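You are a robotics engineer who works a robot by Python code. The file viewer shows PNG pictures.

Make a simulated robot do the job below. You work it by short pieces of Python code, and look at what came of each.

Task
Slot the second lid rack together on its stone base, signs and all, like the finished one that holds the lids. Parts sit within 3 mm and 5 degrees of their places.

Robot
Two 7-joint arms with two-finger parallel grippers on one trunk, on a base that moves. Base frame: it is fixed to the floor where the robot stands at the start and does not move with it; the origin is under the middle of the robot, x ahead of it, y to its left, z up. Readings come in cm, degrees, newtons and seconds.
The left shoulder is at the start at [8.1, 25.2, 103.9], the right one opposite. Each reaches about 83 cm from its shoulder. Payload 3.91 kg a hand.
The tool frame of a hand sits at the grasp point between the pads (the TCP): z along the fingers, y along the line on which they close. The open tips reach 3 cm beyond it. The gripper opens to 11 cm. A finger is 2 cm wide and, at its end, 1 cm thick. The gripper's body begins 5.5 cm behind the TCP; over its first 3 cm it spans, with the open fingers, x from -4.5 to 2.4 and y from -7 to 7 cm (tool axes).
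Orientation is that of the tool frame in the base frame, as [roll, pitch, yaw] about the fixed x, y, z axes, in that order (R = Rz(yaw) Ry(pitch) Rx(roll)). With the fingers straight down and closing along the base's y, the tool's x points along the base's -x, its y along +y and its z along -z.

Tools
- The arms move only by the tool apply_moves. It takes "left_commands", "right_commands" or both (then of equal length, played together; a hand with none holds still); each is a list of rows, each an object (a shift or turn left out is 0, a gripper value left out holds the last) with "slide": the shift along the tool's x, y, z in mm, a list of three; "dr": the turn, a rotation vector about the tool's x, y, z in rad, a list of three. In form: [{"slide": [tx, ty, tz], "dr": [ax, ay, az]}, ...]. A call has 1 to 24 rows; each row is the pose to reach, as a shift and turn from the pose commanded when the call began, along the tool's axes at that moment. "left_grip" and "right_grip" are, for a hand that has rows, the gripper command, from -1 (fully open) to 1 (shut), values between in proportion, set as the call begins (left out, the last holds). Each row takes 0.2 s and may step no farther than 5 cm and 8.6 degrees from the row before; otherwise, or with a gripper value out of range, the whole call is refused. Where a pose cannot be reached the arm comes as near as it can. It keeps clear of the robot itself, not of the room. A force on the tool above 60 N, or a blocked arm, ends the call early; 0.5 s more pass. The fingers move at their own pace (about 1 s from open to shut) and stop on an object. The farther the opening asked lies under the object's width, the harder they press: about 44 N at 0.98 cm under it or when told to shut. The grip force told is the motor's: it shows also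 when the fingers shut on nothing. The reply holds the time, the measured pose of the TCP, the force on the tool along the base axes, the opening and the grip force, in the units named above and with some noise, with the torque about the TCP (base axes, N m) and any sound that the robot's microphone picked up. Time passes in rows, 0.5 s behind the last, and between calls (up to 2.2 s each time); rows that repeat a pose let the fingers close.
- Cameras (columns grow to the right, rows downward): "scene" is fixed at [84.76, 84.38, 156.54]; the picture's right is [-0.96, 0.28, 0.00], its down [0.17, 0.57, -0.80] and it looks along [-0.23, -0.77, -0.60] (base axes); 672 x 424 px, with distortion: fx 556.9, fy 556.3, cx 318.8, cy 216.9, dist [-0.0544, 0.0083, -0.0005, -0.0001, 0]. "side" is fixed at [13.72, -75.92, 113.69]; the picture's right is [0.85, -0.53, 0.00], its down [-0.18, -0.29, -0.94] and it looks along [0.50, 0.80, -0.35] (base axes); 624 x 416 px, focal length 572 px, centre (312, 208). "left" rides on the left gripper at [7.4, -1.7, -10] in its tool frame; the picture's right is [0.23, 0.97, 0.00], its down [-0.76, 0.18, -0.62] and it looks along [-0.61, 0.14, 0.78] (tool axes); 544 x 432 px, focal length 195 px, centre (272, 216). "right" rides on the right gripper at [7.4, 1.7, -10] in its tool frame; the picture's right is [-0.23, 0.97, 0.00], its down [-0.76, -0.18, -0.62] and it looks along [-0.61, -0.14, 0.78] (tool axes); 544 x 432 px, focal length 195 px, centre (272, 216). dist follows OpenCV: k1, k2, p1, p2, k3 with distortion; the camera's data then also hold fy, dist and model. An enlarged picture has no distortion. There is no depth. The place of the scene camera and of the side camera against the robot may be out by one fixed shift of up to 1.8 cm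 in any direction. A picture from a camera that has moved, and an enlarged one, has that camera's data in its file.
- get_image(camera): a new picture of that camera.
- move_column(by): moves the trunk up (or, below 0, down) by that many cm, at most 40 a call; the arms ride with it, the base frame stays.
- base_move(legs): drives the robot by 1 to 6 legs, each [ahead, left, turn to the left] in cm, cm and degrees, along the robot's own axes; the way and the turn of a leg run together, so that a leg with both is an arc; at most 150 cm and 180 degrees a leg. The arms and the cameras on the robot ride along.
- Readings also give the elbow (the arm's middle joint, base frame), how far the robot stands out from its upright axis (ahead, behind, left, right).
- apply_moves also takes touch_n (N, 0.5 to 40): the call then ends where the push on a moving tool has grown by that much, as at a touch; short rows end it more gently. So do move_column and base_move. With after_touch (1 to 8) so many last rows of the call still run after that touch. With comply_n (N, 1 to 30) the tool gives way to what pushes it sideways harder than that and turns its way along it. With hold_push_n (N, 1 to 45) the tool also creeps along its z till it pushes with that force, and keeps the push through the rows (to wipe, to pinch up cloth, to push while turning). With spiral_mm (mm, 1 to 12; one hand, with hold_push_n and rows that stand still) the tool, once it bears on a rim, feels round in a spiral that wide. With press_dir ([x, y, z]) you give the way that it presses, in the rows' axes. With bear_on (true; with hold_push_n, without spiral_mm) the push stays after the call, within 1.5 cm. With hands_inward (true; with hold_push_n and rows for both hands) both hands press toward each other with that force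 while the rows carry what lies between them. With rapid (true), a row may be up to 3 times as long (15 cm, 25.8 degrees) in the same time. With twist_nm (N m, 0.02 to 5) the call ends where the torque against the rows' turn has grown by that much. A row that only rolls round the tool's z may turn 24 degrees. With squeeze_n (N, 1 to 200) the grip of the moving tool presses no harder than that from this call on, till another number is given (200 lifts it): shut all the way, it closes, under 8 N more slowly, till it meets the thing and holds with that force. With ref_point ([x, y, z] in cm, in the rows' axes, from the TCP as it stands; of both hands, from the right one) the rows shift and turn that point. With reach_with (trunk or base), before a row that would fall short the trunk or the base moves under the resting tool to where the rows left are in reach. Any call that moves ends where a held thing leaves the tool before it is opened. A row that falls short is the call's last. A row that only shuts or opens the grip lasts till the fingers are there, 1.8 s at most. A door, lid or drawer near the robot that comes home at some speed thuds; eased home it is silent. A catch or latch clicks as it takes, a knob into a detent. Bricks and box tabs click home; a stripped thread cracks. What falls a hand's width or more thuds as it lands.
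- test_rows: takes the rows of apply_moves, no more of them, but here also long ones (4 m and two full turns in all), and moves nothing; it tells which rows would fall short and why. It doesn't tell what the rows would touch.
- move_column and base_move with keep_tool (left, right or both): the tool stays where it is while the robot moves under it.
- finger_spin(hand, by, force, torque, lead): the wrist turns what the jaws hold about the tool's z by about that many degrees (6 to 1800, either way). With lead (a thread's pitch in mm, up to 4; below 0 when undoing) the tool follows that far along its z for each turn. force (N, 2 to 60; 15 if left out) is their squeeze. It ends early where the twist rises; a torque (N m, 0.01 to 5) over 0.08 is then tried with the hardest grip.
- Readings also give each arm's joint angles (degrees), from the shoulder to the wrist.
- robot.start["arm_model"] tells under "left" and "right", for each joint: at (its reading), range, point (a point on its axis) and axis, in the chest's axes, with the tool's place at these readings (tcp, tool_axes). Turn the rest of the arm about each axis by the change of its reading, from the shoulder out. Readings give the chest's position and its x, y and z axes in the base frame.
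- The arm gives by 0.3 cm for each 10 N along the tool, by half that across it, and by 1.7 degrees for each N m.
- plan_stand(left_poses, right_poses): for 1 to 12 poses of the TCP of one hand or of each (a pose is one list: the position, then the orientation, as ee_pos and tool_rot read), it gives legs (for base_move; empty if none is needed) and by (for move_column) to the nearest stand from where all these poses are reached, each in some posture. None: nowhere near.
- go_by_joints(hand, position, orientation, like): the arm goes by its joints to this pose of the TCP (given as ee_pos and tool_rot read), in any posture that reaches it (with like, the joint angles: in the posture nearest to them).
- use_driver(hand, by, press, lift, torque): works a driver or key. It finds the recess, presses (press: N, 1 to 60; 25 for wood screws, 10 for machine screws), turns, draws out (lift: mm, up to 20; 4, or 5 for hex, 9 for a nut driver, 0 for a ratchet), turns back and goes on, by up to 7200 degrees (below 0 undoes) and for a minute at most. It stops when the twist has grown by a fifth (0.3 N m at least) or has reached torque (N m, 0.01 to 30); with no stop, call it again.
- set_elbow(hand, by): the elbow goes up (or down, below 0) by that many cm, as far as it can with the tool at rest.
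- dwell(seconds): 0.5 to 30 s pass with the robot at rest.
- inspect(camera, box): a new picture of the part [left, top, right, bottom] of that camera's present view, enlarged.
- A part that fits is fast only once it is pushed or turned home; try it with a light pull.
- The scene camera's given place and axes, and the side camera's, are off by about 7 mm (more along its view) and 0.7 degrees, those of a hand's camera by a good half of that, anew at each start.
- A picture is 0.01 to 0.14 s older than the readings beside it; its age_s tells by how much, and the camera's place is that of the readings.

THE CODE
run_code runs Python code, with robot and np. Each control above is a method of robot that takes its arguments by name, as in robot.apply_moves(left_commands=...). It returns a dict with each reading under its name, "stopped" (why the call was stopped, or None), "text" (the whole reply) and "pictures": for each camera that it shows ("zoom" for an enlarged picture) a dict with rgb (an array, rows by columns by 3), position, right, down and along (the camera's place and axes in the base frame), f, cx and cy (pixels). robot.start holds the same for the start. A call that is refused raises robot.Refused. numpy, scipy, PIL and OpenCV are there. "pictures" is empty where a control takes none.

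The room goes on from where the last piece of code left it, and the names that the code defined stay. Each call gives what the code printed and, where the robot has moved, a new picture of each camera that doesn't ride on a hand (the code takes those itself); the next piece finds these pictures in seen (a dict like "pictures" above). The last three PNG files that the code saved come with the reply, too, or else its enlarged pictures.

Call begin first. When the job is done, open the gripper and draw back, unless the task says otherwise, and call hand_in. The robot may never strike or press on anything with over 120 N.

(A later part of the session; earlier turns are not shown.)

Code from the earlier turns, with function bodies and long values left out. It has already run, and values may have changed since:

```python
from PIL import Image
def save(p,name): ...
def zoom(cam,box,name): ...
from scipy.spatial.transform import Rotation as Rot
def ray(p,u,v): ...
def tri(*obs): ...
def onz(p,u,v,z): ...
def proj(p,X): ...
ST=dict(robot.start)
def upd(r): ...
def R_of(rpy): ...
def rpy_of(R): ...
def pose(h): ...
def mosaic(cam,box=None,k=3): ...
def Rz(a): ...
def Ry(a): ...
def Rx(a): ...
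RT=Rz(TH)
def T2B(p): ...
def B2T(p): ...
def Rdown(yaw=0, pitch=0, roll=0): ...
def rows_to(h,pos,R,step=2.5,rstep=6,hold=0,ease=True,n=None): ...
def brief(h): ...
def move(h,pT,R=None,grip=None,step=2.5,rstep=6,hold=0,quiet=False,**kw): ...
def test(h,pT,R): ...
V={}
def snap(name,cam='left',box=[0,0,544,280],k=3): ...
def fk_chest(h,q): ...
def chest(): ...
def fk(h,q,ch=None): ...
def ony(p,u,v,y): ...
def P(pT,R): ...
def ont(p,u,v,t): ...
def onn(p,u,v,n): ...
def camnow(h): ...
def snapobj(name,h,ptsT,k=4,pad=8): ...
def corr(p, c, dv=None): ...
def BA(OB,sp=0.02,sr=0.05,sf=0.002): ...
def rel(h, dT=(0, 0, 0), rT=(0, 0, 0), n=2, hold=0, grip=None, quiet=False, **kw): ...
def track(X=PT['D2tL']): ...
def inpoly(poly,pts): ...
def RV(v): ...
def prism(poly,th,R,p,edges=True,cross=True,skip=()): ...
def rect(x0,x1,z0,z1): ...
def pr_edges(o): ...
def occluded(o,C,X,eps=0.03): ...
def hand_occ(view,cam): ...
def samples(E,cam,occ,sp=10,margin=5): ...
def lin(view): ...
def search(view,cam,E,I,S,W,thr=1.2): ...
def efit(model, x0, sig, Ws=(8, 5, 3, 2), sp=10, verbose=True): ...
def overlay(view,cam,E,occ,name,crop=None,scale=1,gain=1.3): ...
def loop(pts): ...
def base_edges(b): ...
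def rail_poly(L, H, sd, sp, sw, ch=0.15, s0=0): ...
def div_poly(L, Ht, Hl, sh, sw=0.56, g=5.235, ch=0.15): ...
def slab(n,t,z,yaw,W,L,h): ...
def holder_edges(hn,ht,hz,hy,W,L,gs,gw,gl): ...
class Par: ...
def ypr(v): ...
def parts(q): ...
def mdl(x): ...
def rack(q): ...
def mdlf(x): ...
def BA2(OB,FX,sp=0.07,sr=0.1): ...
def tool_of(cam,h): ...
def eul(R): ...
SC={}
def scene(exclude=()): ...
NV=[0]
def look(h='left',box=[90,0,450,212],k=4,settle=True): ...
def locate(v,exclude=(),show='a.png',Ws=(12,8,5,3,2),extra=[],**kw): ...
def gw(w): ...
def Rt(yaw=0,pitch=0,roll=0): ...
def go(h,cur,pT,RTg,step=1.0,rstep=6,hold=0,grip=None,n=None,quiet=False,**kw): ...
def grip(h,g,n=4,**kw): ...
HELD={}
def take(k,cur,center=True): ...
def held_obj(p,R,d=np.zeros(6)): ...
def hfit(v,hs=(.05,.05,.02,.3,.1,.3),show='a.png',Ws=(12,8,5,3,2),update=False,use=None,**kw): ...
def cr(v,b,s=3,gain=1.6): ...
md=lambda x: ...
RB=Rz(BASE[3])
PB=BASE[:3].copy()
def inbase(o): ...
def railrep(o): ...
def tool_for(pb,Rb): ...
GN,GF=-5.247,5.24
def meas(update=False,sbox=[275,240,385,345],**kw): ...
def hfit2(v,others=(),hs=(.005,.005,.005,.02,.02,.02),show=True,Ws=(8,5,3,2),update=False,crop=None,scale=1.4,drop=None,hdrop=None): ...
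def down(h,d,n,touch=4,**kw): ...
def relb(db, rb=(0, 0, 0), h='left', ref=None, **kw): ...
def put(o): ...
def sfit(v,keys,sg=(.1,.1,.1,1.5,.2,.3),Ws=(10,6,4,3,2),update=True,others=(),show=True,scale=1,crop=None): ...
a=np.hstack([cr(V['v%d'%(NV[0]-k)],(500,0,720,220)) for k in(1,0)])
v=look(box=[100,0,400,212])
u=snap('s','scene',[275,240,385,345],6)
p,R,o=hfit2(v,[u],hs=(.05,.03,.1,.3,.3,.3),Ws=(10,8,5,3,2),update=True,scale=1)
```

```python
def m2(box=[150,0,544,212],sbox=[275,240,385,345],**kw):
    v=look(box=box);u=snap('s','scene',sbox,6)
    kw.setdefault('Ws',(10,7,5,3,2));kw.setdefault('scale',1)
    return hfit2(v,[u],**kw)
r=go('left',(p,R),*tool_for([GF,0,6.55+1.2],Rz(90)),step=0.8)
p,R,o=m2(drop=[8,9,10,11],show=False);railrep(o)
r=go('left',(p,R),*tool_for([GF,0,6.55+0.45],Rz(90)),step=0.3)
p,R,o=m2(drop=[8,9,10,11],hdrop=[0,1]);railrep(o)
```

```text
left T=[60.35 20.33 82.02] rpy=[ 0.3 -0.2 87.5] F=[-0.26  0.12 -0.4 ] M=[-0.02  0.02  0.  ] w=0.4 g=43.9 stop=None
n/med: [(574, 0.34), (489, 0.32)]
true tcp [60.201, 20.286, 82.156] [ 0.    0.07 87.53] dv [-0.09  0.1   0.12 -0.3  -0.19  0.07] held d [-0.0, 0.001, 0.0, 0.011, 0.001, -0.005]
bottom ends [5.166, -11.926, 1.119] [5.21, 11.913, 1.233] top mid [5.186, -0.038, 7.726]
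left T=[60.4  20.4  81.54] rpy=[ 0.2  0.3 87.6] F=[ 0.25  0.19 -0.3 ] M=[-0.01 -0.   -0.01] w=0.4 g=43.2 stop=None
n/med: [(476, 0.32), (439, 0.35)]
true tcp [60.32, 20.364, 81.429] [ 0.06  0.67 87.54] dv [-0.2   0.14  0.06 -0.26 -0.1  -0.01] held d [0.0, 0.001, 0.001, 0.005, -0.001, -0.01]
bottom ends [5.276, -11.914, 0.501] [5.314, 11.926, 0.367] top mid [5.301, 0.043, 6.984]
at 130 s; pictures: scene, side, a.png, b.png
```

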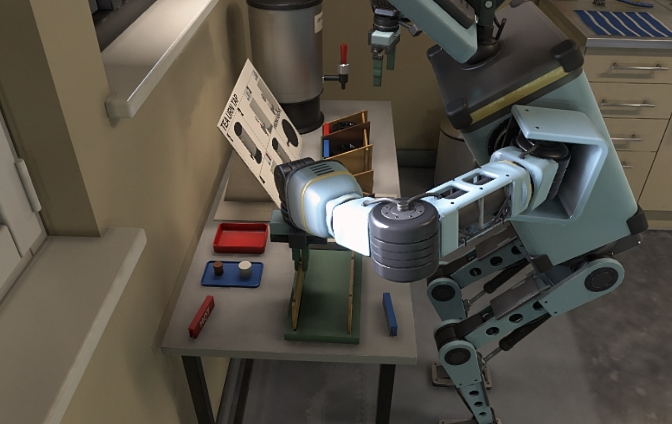

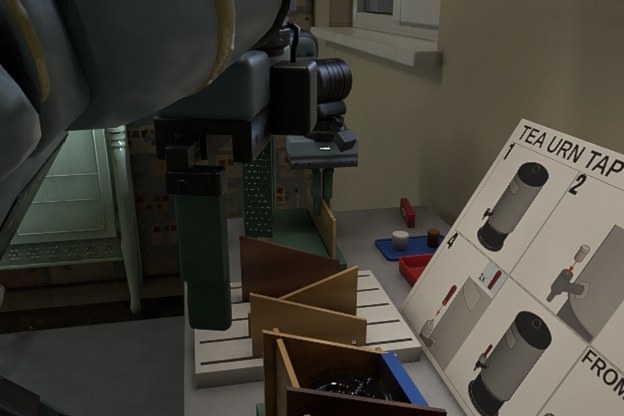

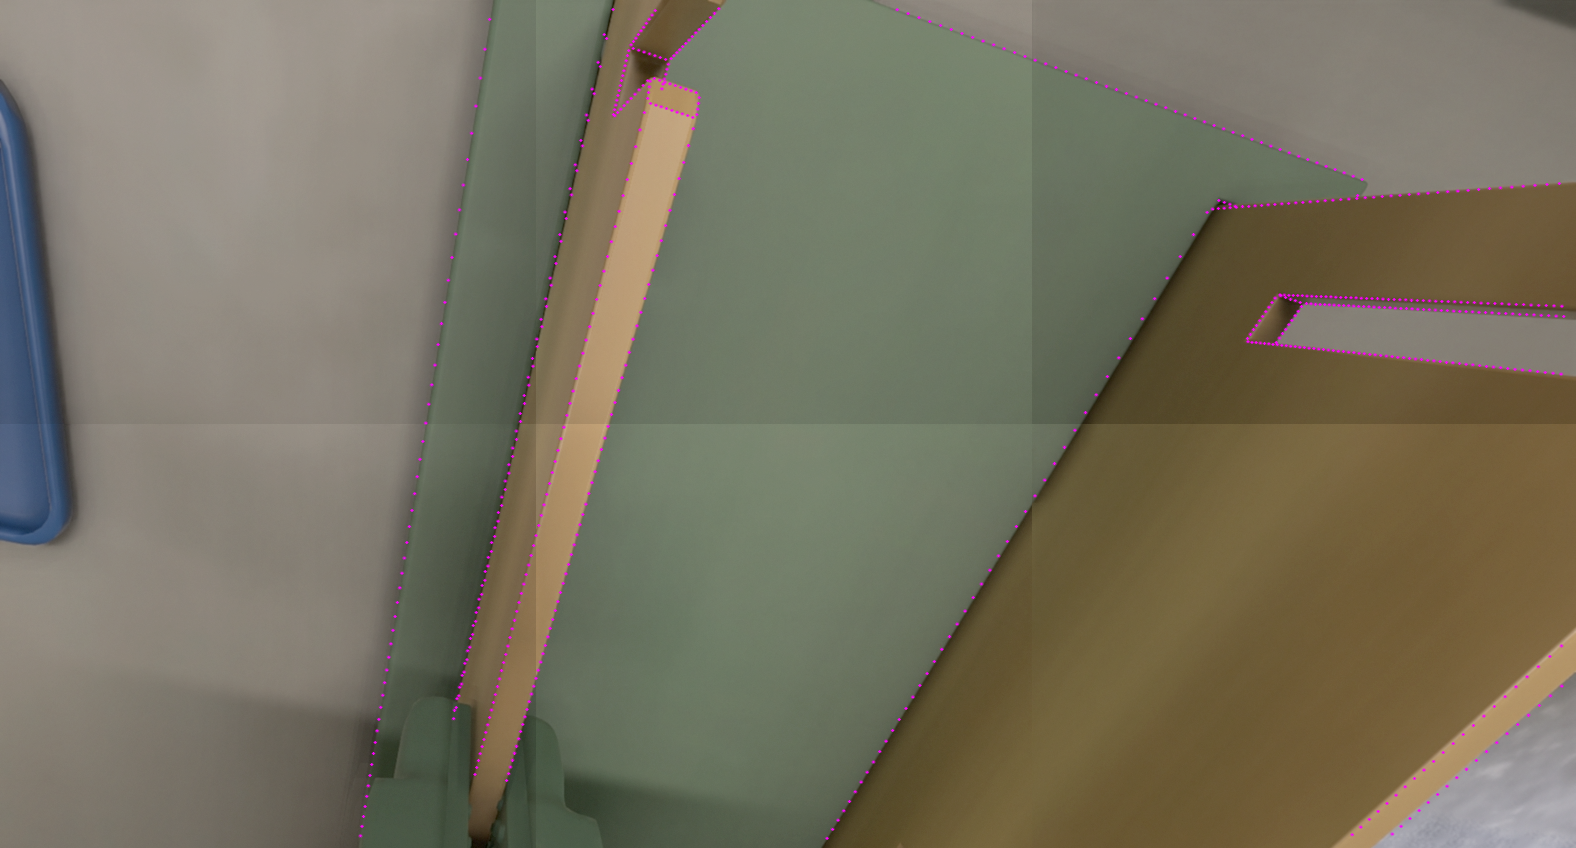

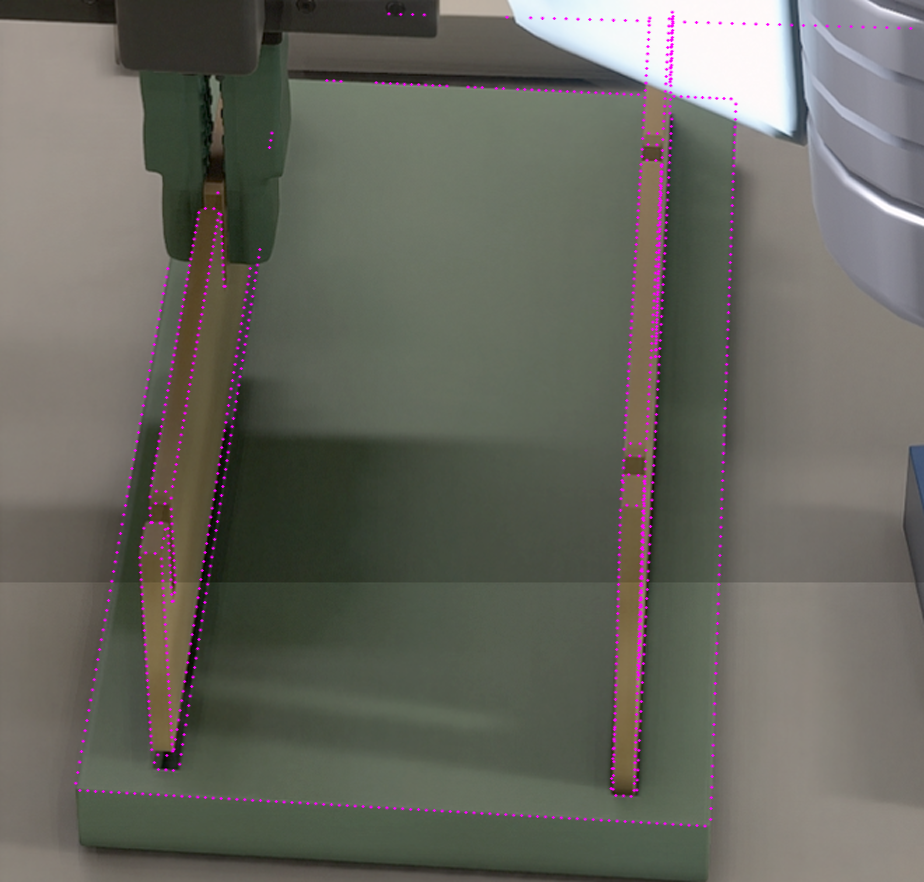

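```python
r=relb((-0.07,0,-0.15),n=2)
p,R,o=m2(drop=[8,9,10,11],hdrop=[0,1],show=False);railrep(o)
Image.new('RGB',(8,8)).save('a.png')
```

```text
left T=[60.38 20.4  81.3 ] rpy=[ 0.2  0.3 87.6] F=[ 0.43  0.58 -0.6 ] M=[-0.    0.03 -0.02] w=0.4 g=44.4 stop=None
n/med: [(480, 0.34), (425, 0.37)]
true tcp [60.307, 20.357, 81.36] [-0.04  0.6  87.53] dv [-0.08  0.17  0.01 -0.26 -0.14 -0.02] held d [0.0, 0.001, 0.001, 0.006, 0.0, -0.005]
bottom ends [5.273, -11.914, 0.42] [5.319, 11.926, 0.313] top mid [5.29, 0.035, 6.916]
at 131 s; pictures: scene, side, a.png
```

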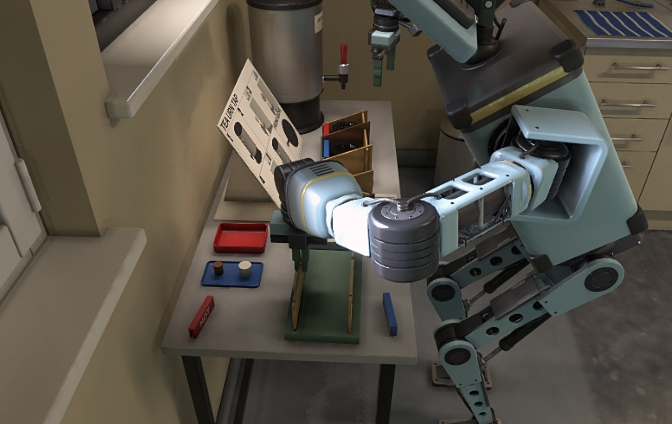

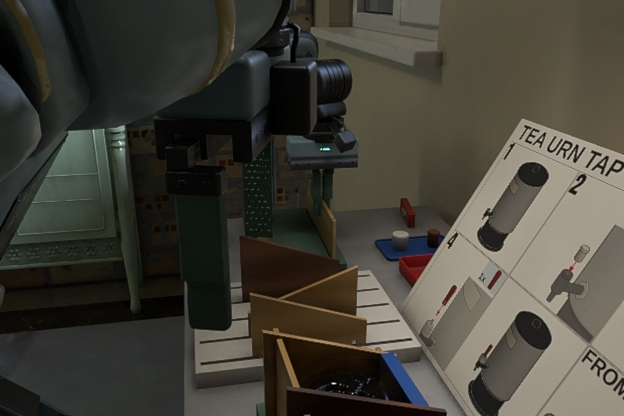

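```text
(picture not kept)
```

```python
r=relb((-0.03,0,-0.8),n=8,touch_n=5)
p,R,o=m2(drop=[8,9,10,11],hdrop=[0,1],hs=(.01,.01,.02,.1,.1,.1),show=False);railrep(o)
if not r['stopped']:
    r=relb((0,-0.02,-1.1),n=11,touch_n=5)
    p,R,o=m2(drop=[8,9,10,11],hdrop=[0,1],hs=(.01,.01,.02,.1,.1,.1));railrep(o)
```

```text
left T=[60.36 20.28 80.51] rpy=[ 0.1  0.4 87.6] F=[-0.23  0.34 -1.1 ] M=[-0.02  0.02  0.  ] w=0.4 g=44.2 stop=None
n/med: [(430, 0.27), (423, 0.37)]
true tcp [60.233, 20.336, 80.504] [ 0.02  0.69 87.56] dv [-0.06  0.2   0.09 -0.39 -0.12  0.07] held d [0.001, 0.004, 0.008, 0.072, -0.033, -0.025]
bottom ends [5.206, -11.945, -0.433] [5.231, 11.894, -0.563] top mid [5.212, 0.01, 6.052]
left T=[60.2  20.35 79.63] rpy=[ 0.1  0.1 87.5] F=[-0.63 -0.33  0.3 ] M=[0.09 0.01 0.  ] w=0.4 g=43.8 stop=stopped in row 11 (left hand): the force on the tool changed by as much as was asked; the commanded pose now lies on the row's line, as far along as the tool got
n/med: [(398, 0.24), (402, 0.38)]
true tcp [60.277, 20.352, 79.768] [-0.01  0.54 87.53] dv [ 0.05  0.15 -0.02 -0.41 -0.11  0.04] held d [0.001, 0.003, 0.008, 0.033, -0.004, -0.024]
bottom ends [5.244, -11.915, -1.191] [5.28, 11.925, -1.272] top mid [5.257, 0.028, 5.318]
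at 136 s; pictures: scene, side, a.png, b.png
```

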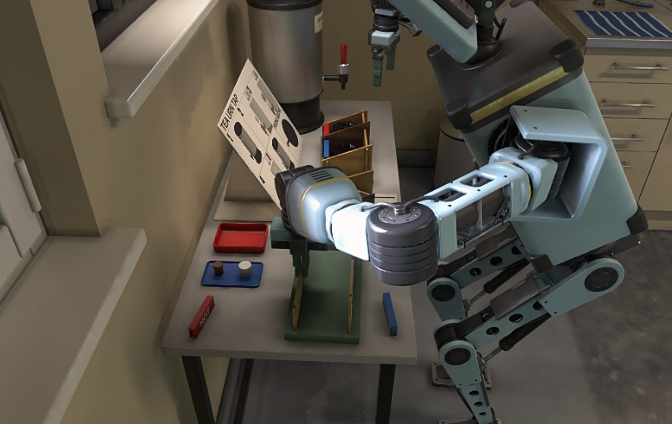

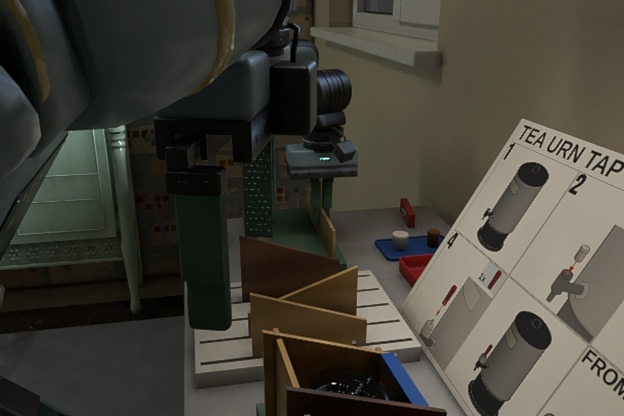

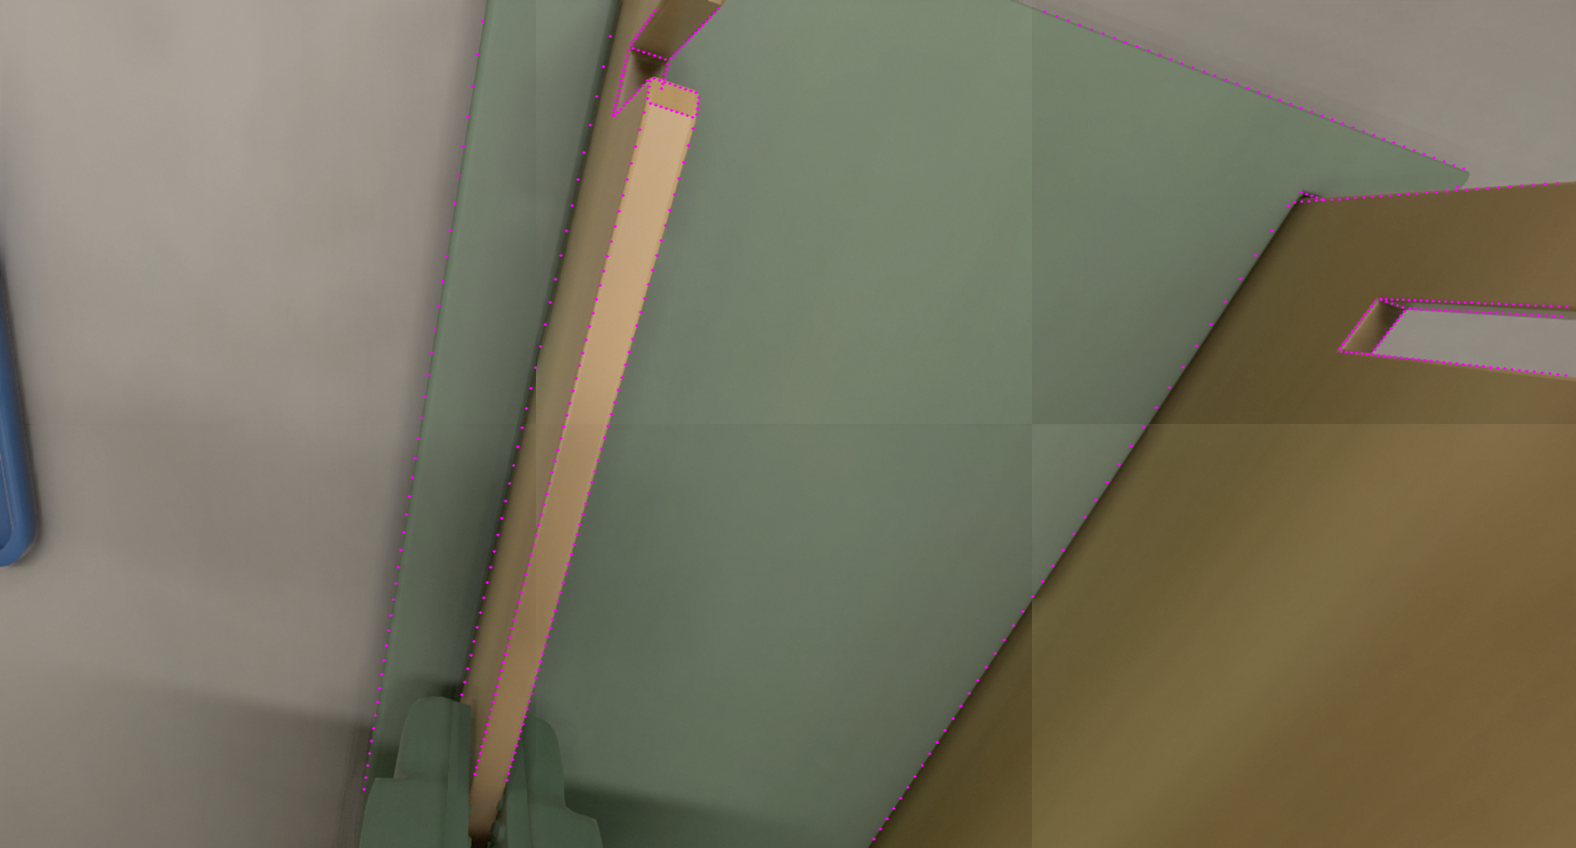

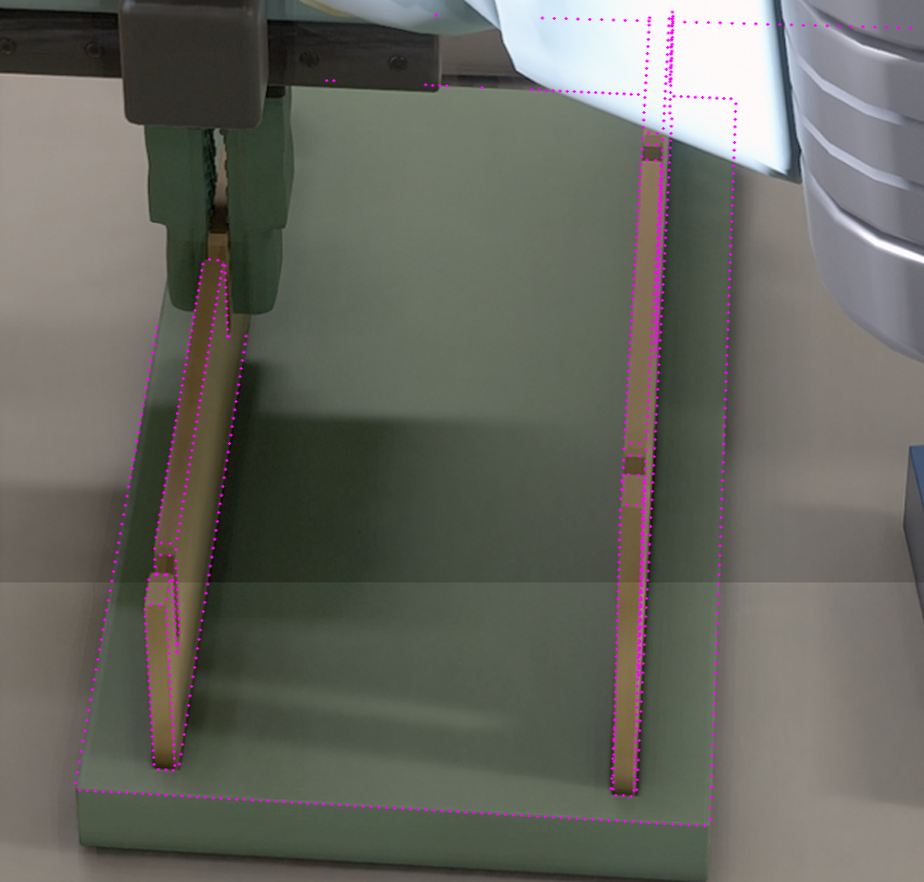

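```python
r=grip('left',gw(1.0),n=3);r=grip('left',gw(2.2),n=3)
put(prism(o['poly'],o['th'],RB@Rz(90),PB+RB@[GF,0,5.32]))
r=rel('left',(0,0,10),n=8)
r=move('left',[56,24,93],Rdown(88),step=2)
v1=look(box=[130,0,420,212])
r=move('left',[52,23,92],Rdown(0),step=2)
v2=look(box=[110,0,480,212])
p,R=sfit(v2,['T','Lo'],sg=(.1,.1,.05,1,.1,.2),others=[v1])
```

```text
left T=[60.19 20.37 79.63] rpy=[ 0.2  0.6 87.6] F=[ 0.6  -0.21  0.2 ] M=[ 0.02 -0.   -0.04] w=1.01 g=0.0 stop=None
left T=[60.2  20.38 79.63] rpy=[ 0.2  0.6 87.6] F=[-0.4  -0.67  0.7 ] M=[0.01 0.   0.07] w=2.22 g=0.0 stop=None
left T=[60.27 20.32 89.68] rpy=[ 0.   0.6 87.5] F=[-1.14 -0.08  0.1 ] M=[-0.01  0.01 -0.01] w=2.22 g=0.1 stop=None
left T=[56.11 24.03 93.08] rpy=[ 0.3 -0.3 88.1] F=[ 0.16 -0.16  0.2 ] M=[-0.06 -0.02  0.01] w=2.22 g=0.1 stop=None
left T=[51.93 23.1  91.83] rpy=[-0.  -0.1  0.4] F=[-0.24 -0.51 -0.1 ] M=[ 0.02 -0.02 -0.02] w=2.22 g=0.0 stop=None
n/med: [(798, 0.19), (601, 0.14)]
true tcp [51.959, 22.882, 91.907] [ 0.15 -0.08  0.43] dv [-0.02 -0.03 -0.    0.13 -0.04  0.02]
T in base [-5.246, -0.053, 9.056] [-0.08 -0.04 90.05] d [-0.05 -0.   -0.05 -0.08 -0.04  0.05]
Lo in base [5.259, -0.027, 5.225] [-0.1  -0.07 90.02] d [-0.03 -0.02 -0.09 -0.1  -0.07  0.02]
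at 146 s; pictures: scene, side, a.png, b.png
```

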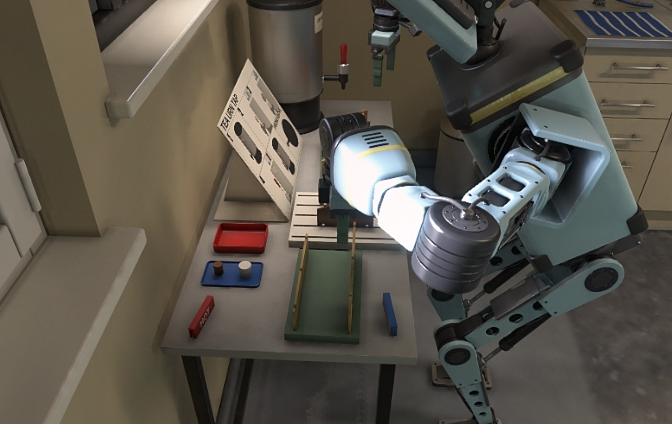

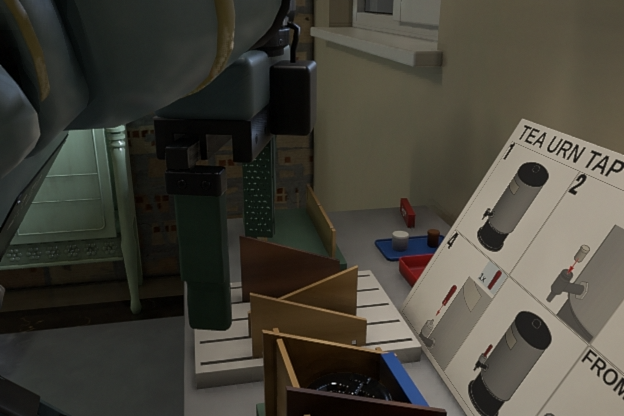

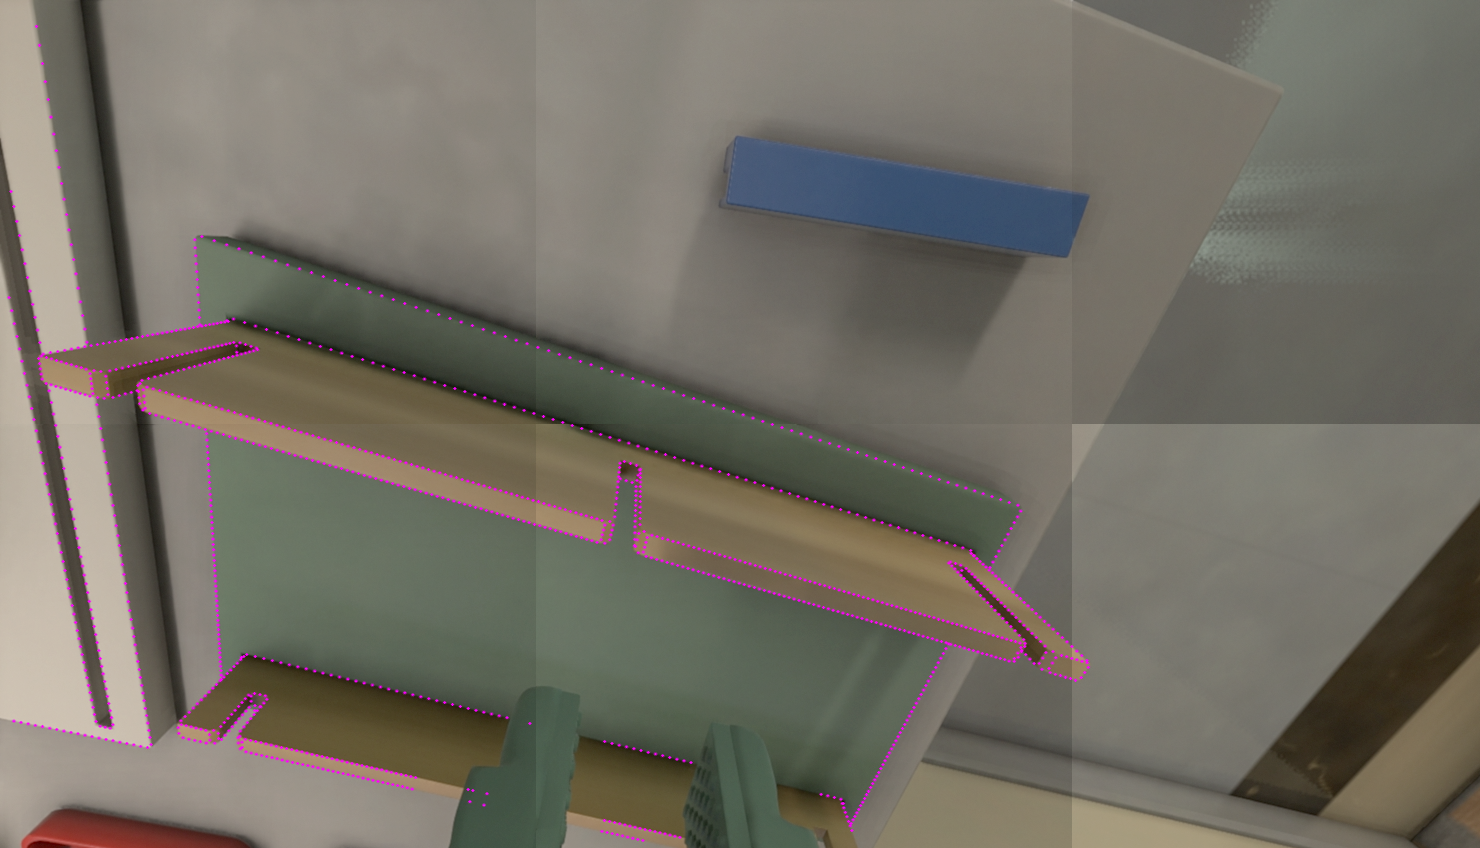

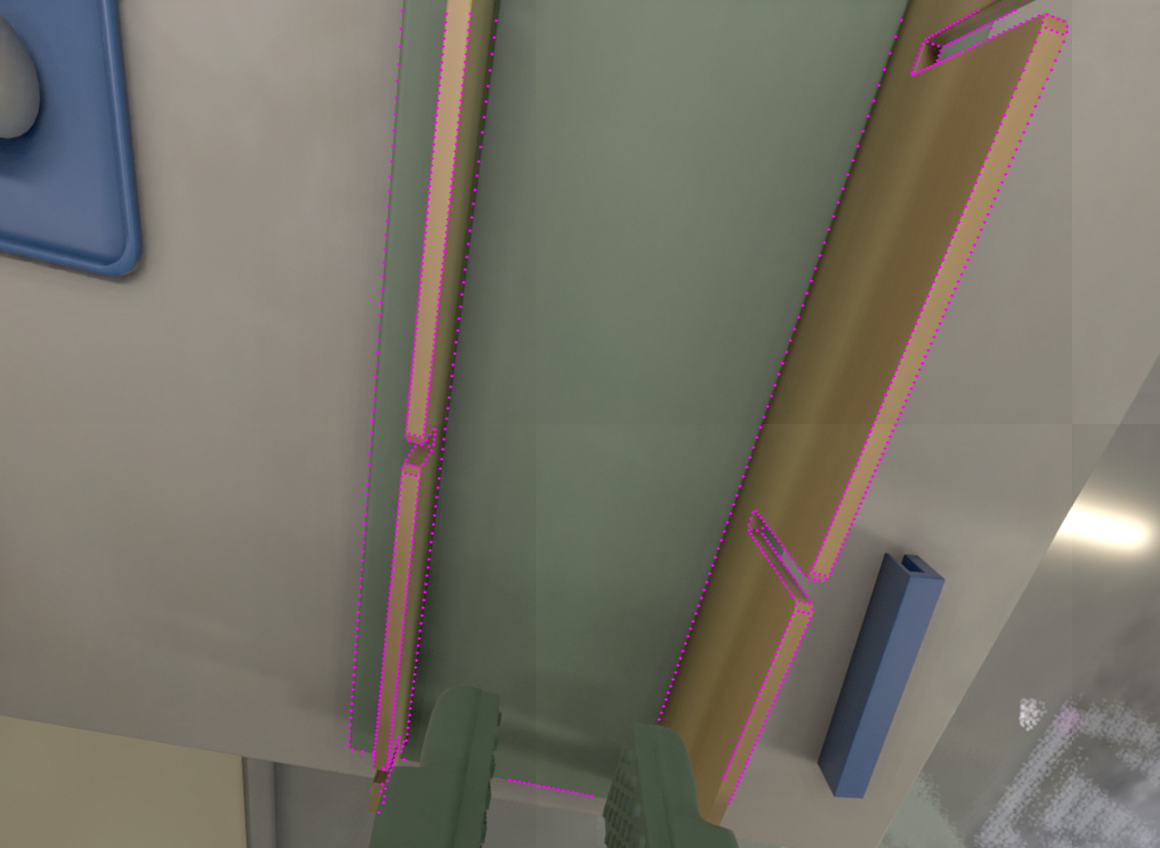

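```python
r=move('left',[51.4,0.23,93],Rdown(-0.8),grip=gw(2.4))
r=move('left',[51.4,0.23,88],Rdown(-0.8));print(ST['left_joint angles'])
v=look();p,R=sfit(v,['D3'],sg=(.05,.05,.02,1,.02,.1),Ws=(14,10,6,4,3,2))
print(SC['D3']['p'],Rot.from_matrix(SC['D3']['R']).as_euler('xyz',degrees=True))
```

```text
left T=[51.14  0.08 93.39] rpy=[-0.2  0.  -1. ] F=[0.47 0.17 0.1 ] M=[ 0.03  0.01 -0.03] w=2.39 g=0.0 stop=None
left T=[51.54  0.32 87.77] rpy=[-0.2  0.  -1. ] F=[-1.12  0.77  0.2 ] M=[ 0.   -0.03  0.  ] w=2.39 g=0.0 stop=None
[132.5, 19.4, -96.1, 114.7, -83.1, 83.5, -86.7]
n/med: [(1208, 0.28)]
true tcp [51.536, 0.131, 87.758] [-0.06 -0.04 -1.02] dv [ 0.   -0.07 -0.1   0.15  0.05 -0.03]
D3 in base [-2.847, -21.879, -1.74] [ 0.25 -0.    1.45] d [-0.02 -0.    0.    0.33 -0.    0.01]
[51.37  0.22 72.54] [ 0.25 -0.   -0.82]
at 150 s; pictures: scene, side, a.png
```

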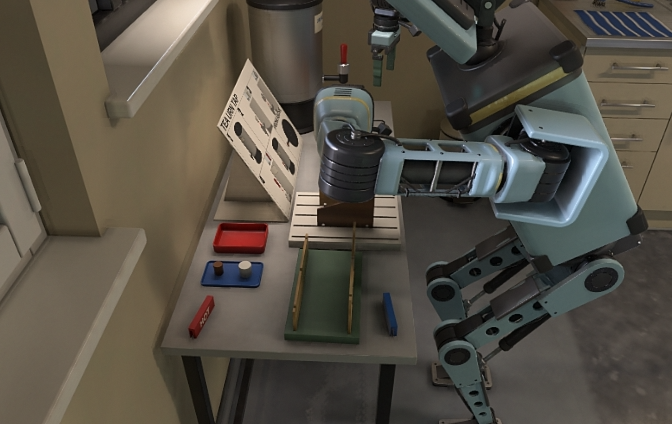

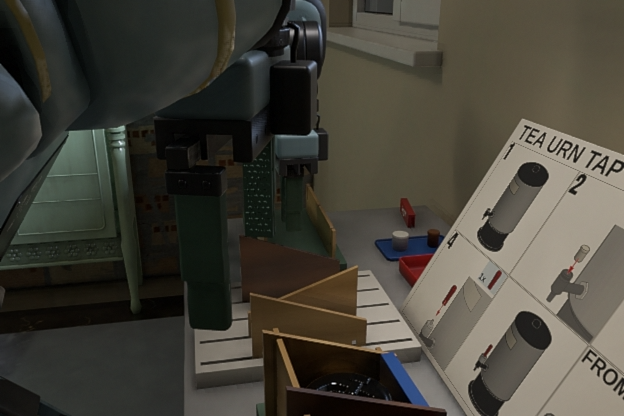

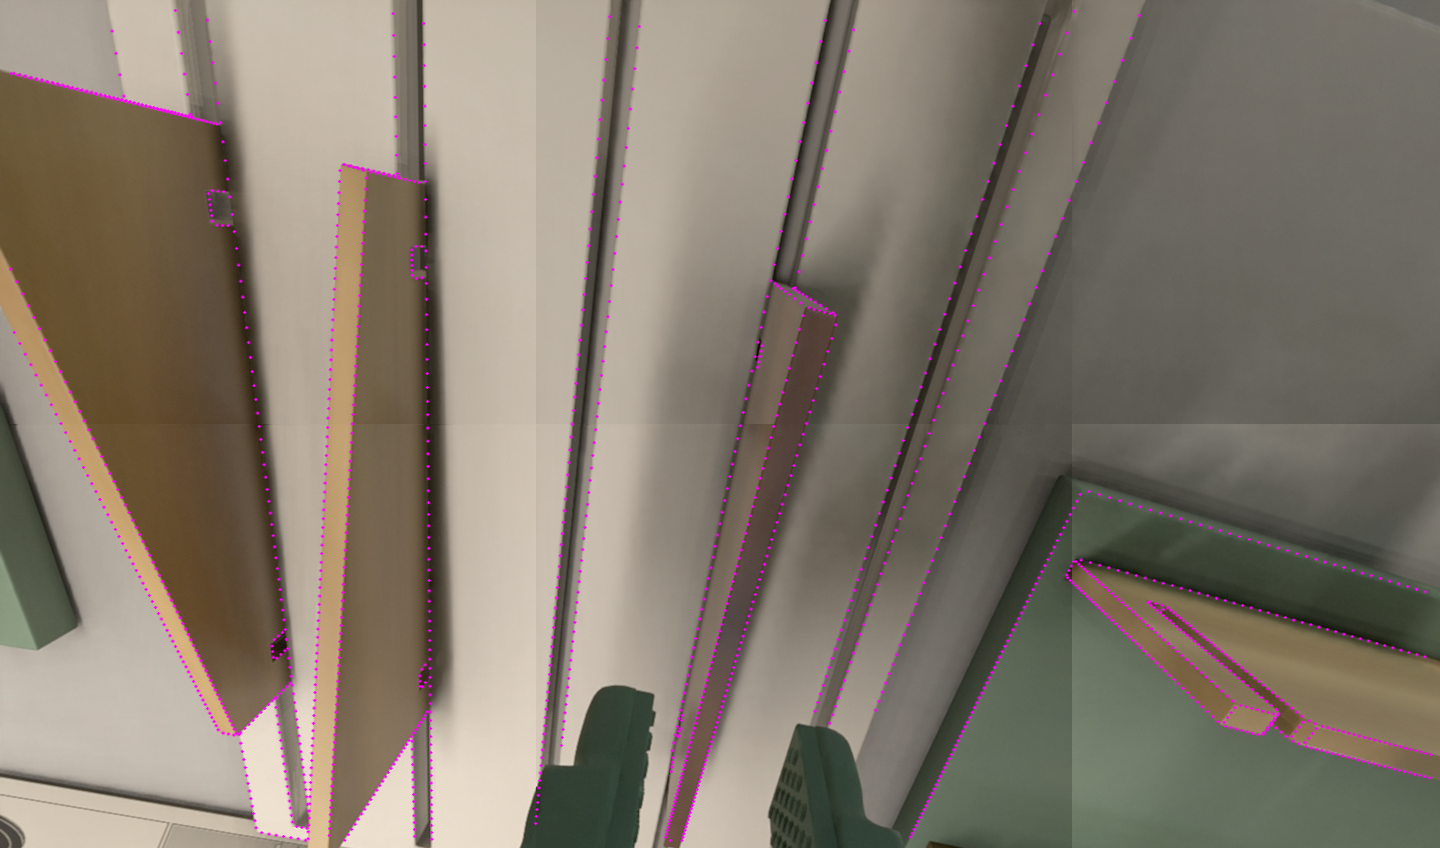

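```python
r=go('left',(p,R),[51.0,0.22,81.0],Rt(-0.82),touch_n=5)
v=look();p,R=locate(v,Ws=(16,12,8,5,3,2),show=None)
r=grip('left',1.0,n=6)
take('D3',(p,R));print(HELD['p'])
v=look(box=[100,0,400,212]);p,R,o=hfit2(v,hs=(.1,.05,.05,.3,.1,.3),Ws=(16,12,8,5,3,2),update=True,scale=1)
r=rel('left',(0,0,2.5),n=10,touch_n=10)
v=look(box=[100,0,400,212])
a=np.hstack([cr(V['v%d'%(NV[0]-k)],(680,200,900,500)) for k in(1,0)]);Image.fromarray(a).save('b.png')
```

```text
left T=[51.05  0.45 80.9 ] rpy=[-0.1 -0.1 -0.5] F=[ 0.1  -0.28  0.  ] M=[0.05 0.02 0.01] w=2.39 g=0.1 stop=None
n/med: [(708, 0.4)]
true tcp [51.086, 0.219, 80.971] [-0.03 -0.03 -0.52] dv [ 0.04 -0.06 -0.05  0.08 -0.03  0.09] sd [0.004, 0.003, 0.003, 0.011, 0.019, 0.008]
left T=[51.03  0.44 80.91] rpy=[-0.1  0.  -0.6] F=[ 0.48 -0.15 -0.9 ] M=[-0.01  0.01 -0.01] w=0.41 g=43.6 stop=None
[-0.28  0.    8.43]
n/med: [(614, 0.32)]
true tcp [51.085, 0.204, 80.97] [ 0.01 -0.04 -0.55] dv [ 0.05 -0.09 -0.05  0.15 -0.03  0.1 ] held d [-0.006, -0.002, 0.013, -0.103, -0.064, 0.014]
left T=[51.01  0.38 83.49] rpy=[-0.1  0.  -0.6] F=[ 0.24  0.51 -1.  ] M=[-0.01  0.02 -0.01] w=0.41 g=44.4 stop=None
at 158 s; pictures: scene, side, a.png, b.png
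```

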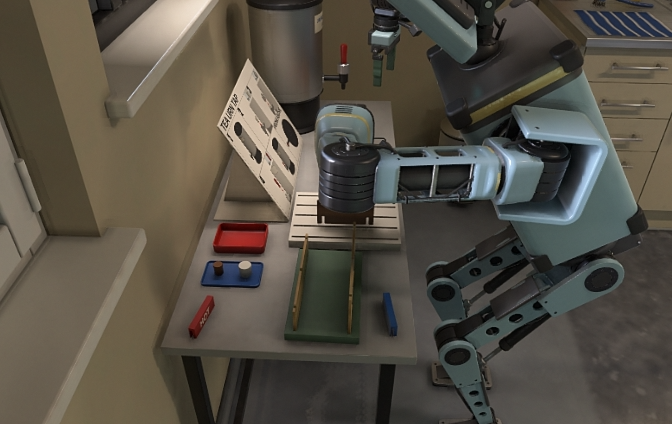

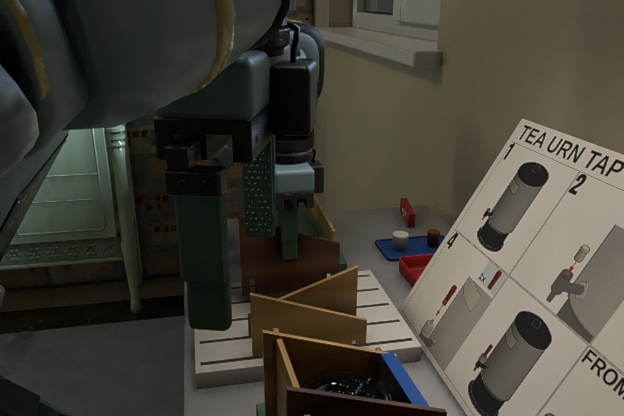

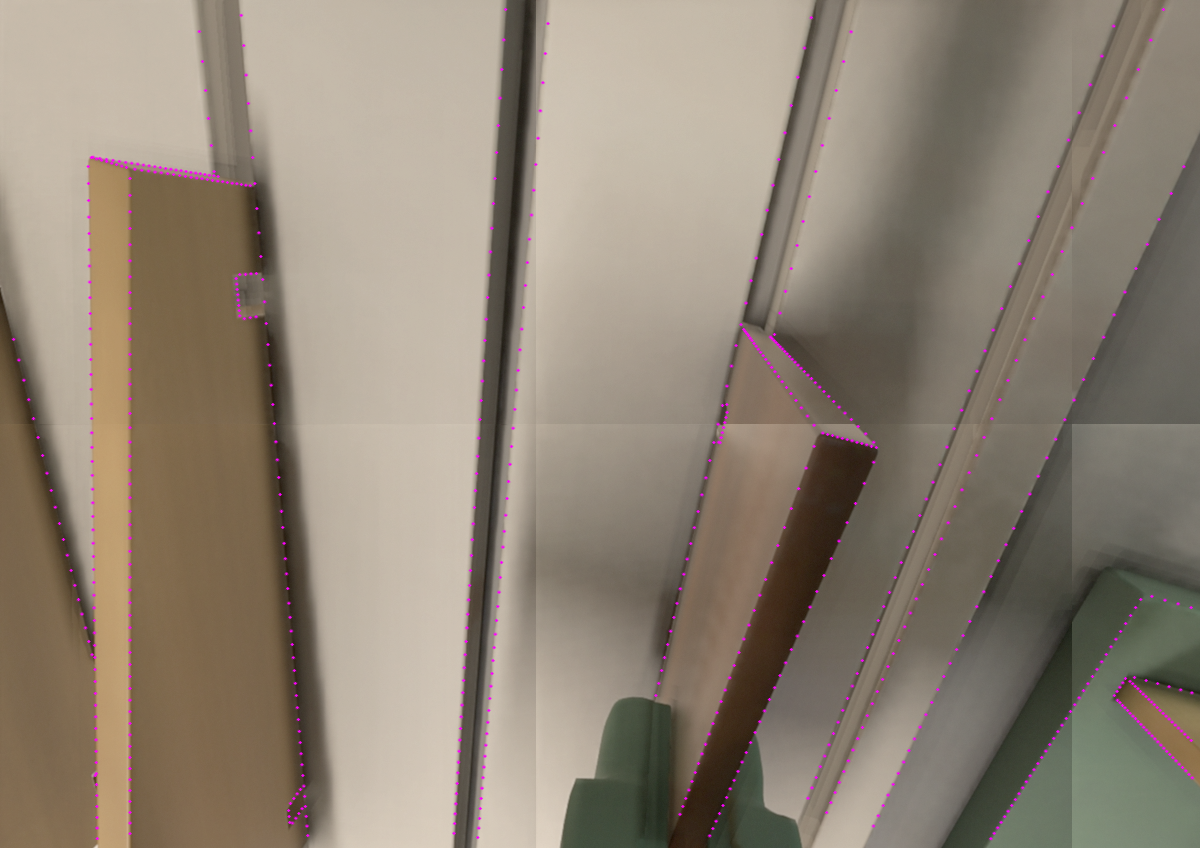

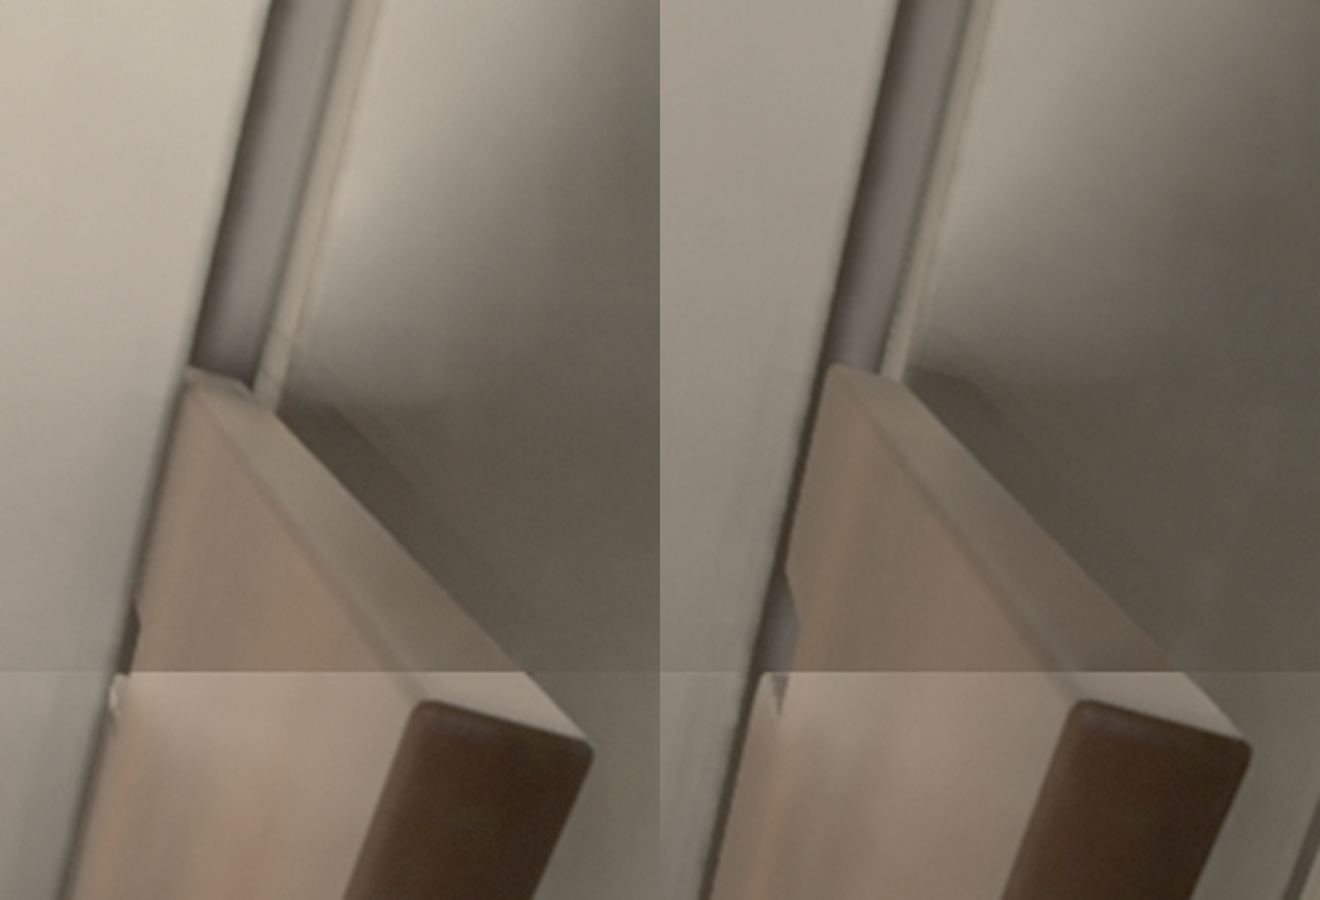

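```python
def divrep(o):
    c=np.array([[-5.24,0,0],[5.24,0,0],[0,0,0],[-5.24,0,8]])@o['R'].T+o['p'];c=(c-PB)@RB
    print('slot mouths',np.round(c[0],3).tolist(),np.round(c[1],3).tolist(),'8 up at tall',np.round(c[3],3).tolist(),'rpy',Rot.from_matrix(RB.T@o['R']).as_euler('xyz',degrees=True))
r=rel('left',(0,0,11.5),n=8)
pt,Rg=tool_for([0,-0.04,11.2],np.eye(3));print(pt)
r=move('left',pt,RT@Rg,step=2);print(ST['left_joint angles'])
p,R,o=m2(box=[110,0,480,212],sbox=[275,200,385,345],hs=(.03,.02,.05,.2,.1,.2),update=True);divrep(o)
```

```text
left T=[51.05  0.36 95.06] rpy=[-0.1  0.  -0.5] F=[ 0.09 -1.45 -0.8 ] M=[-0.02  0.02 -0.01] w=0.41 g=43.6 stop=None
[54.79 21.95 93.92]
left T=[54.75 21.9  93.83] rpy=[ 0.1 -0.1 -2.1] F=[-0.27 -0.73  0.5 ] M=[-0.01 -0.    0.03] w=0.41 g=44.3 stop=None
[138.2, 55.6, -92.7, 120.9, -77.7, 94.1, -116.7]
n/med: [(988, 0.26), (787, 0.31)]
true tcp [54.763, 21.8, 93.865] [ 0.21 -0.01 -2.14] dv [-0.09 -0.02  0.04  0.13 -0.09  0.07] held d [0.001, 0.006, 0.019, 0.065, -0.014, -0.136]
slot mouths [-5.257, -0.166, 11.117] [5.223, -0.119, 11.128] 8 up at tall [-5.265, -0.2, 19.117] rpy [ 0.25 -0.06  0.26]
at 163 s; pictures: scene, side, a.png, b.png
```

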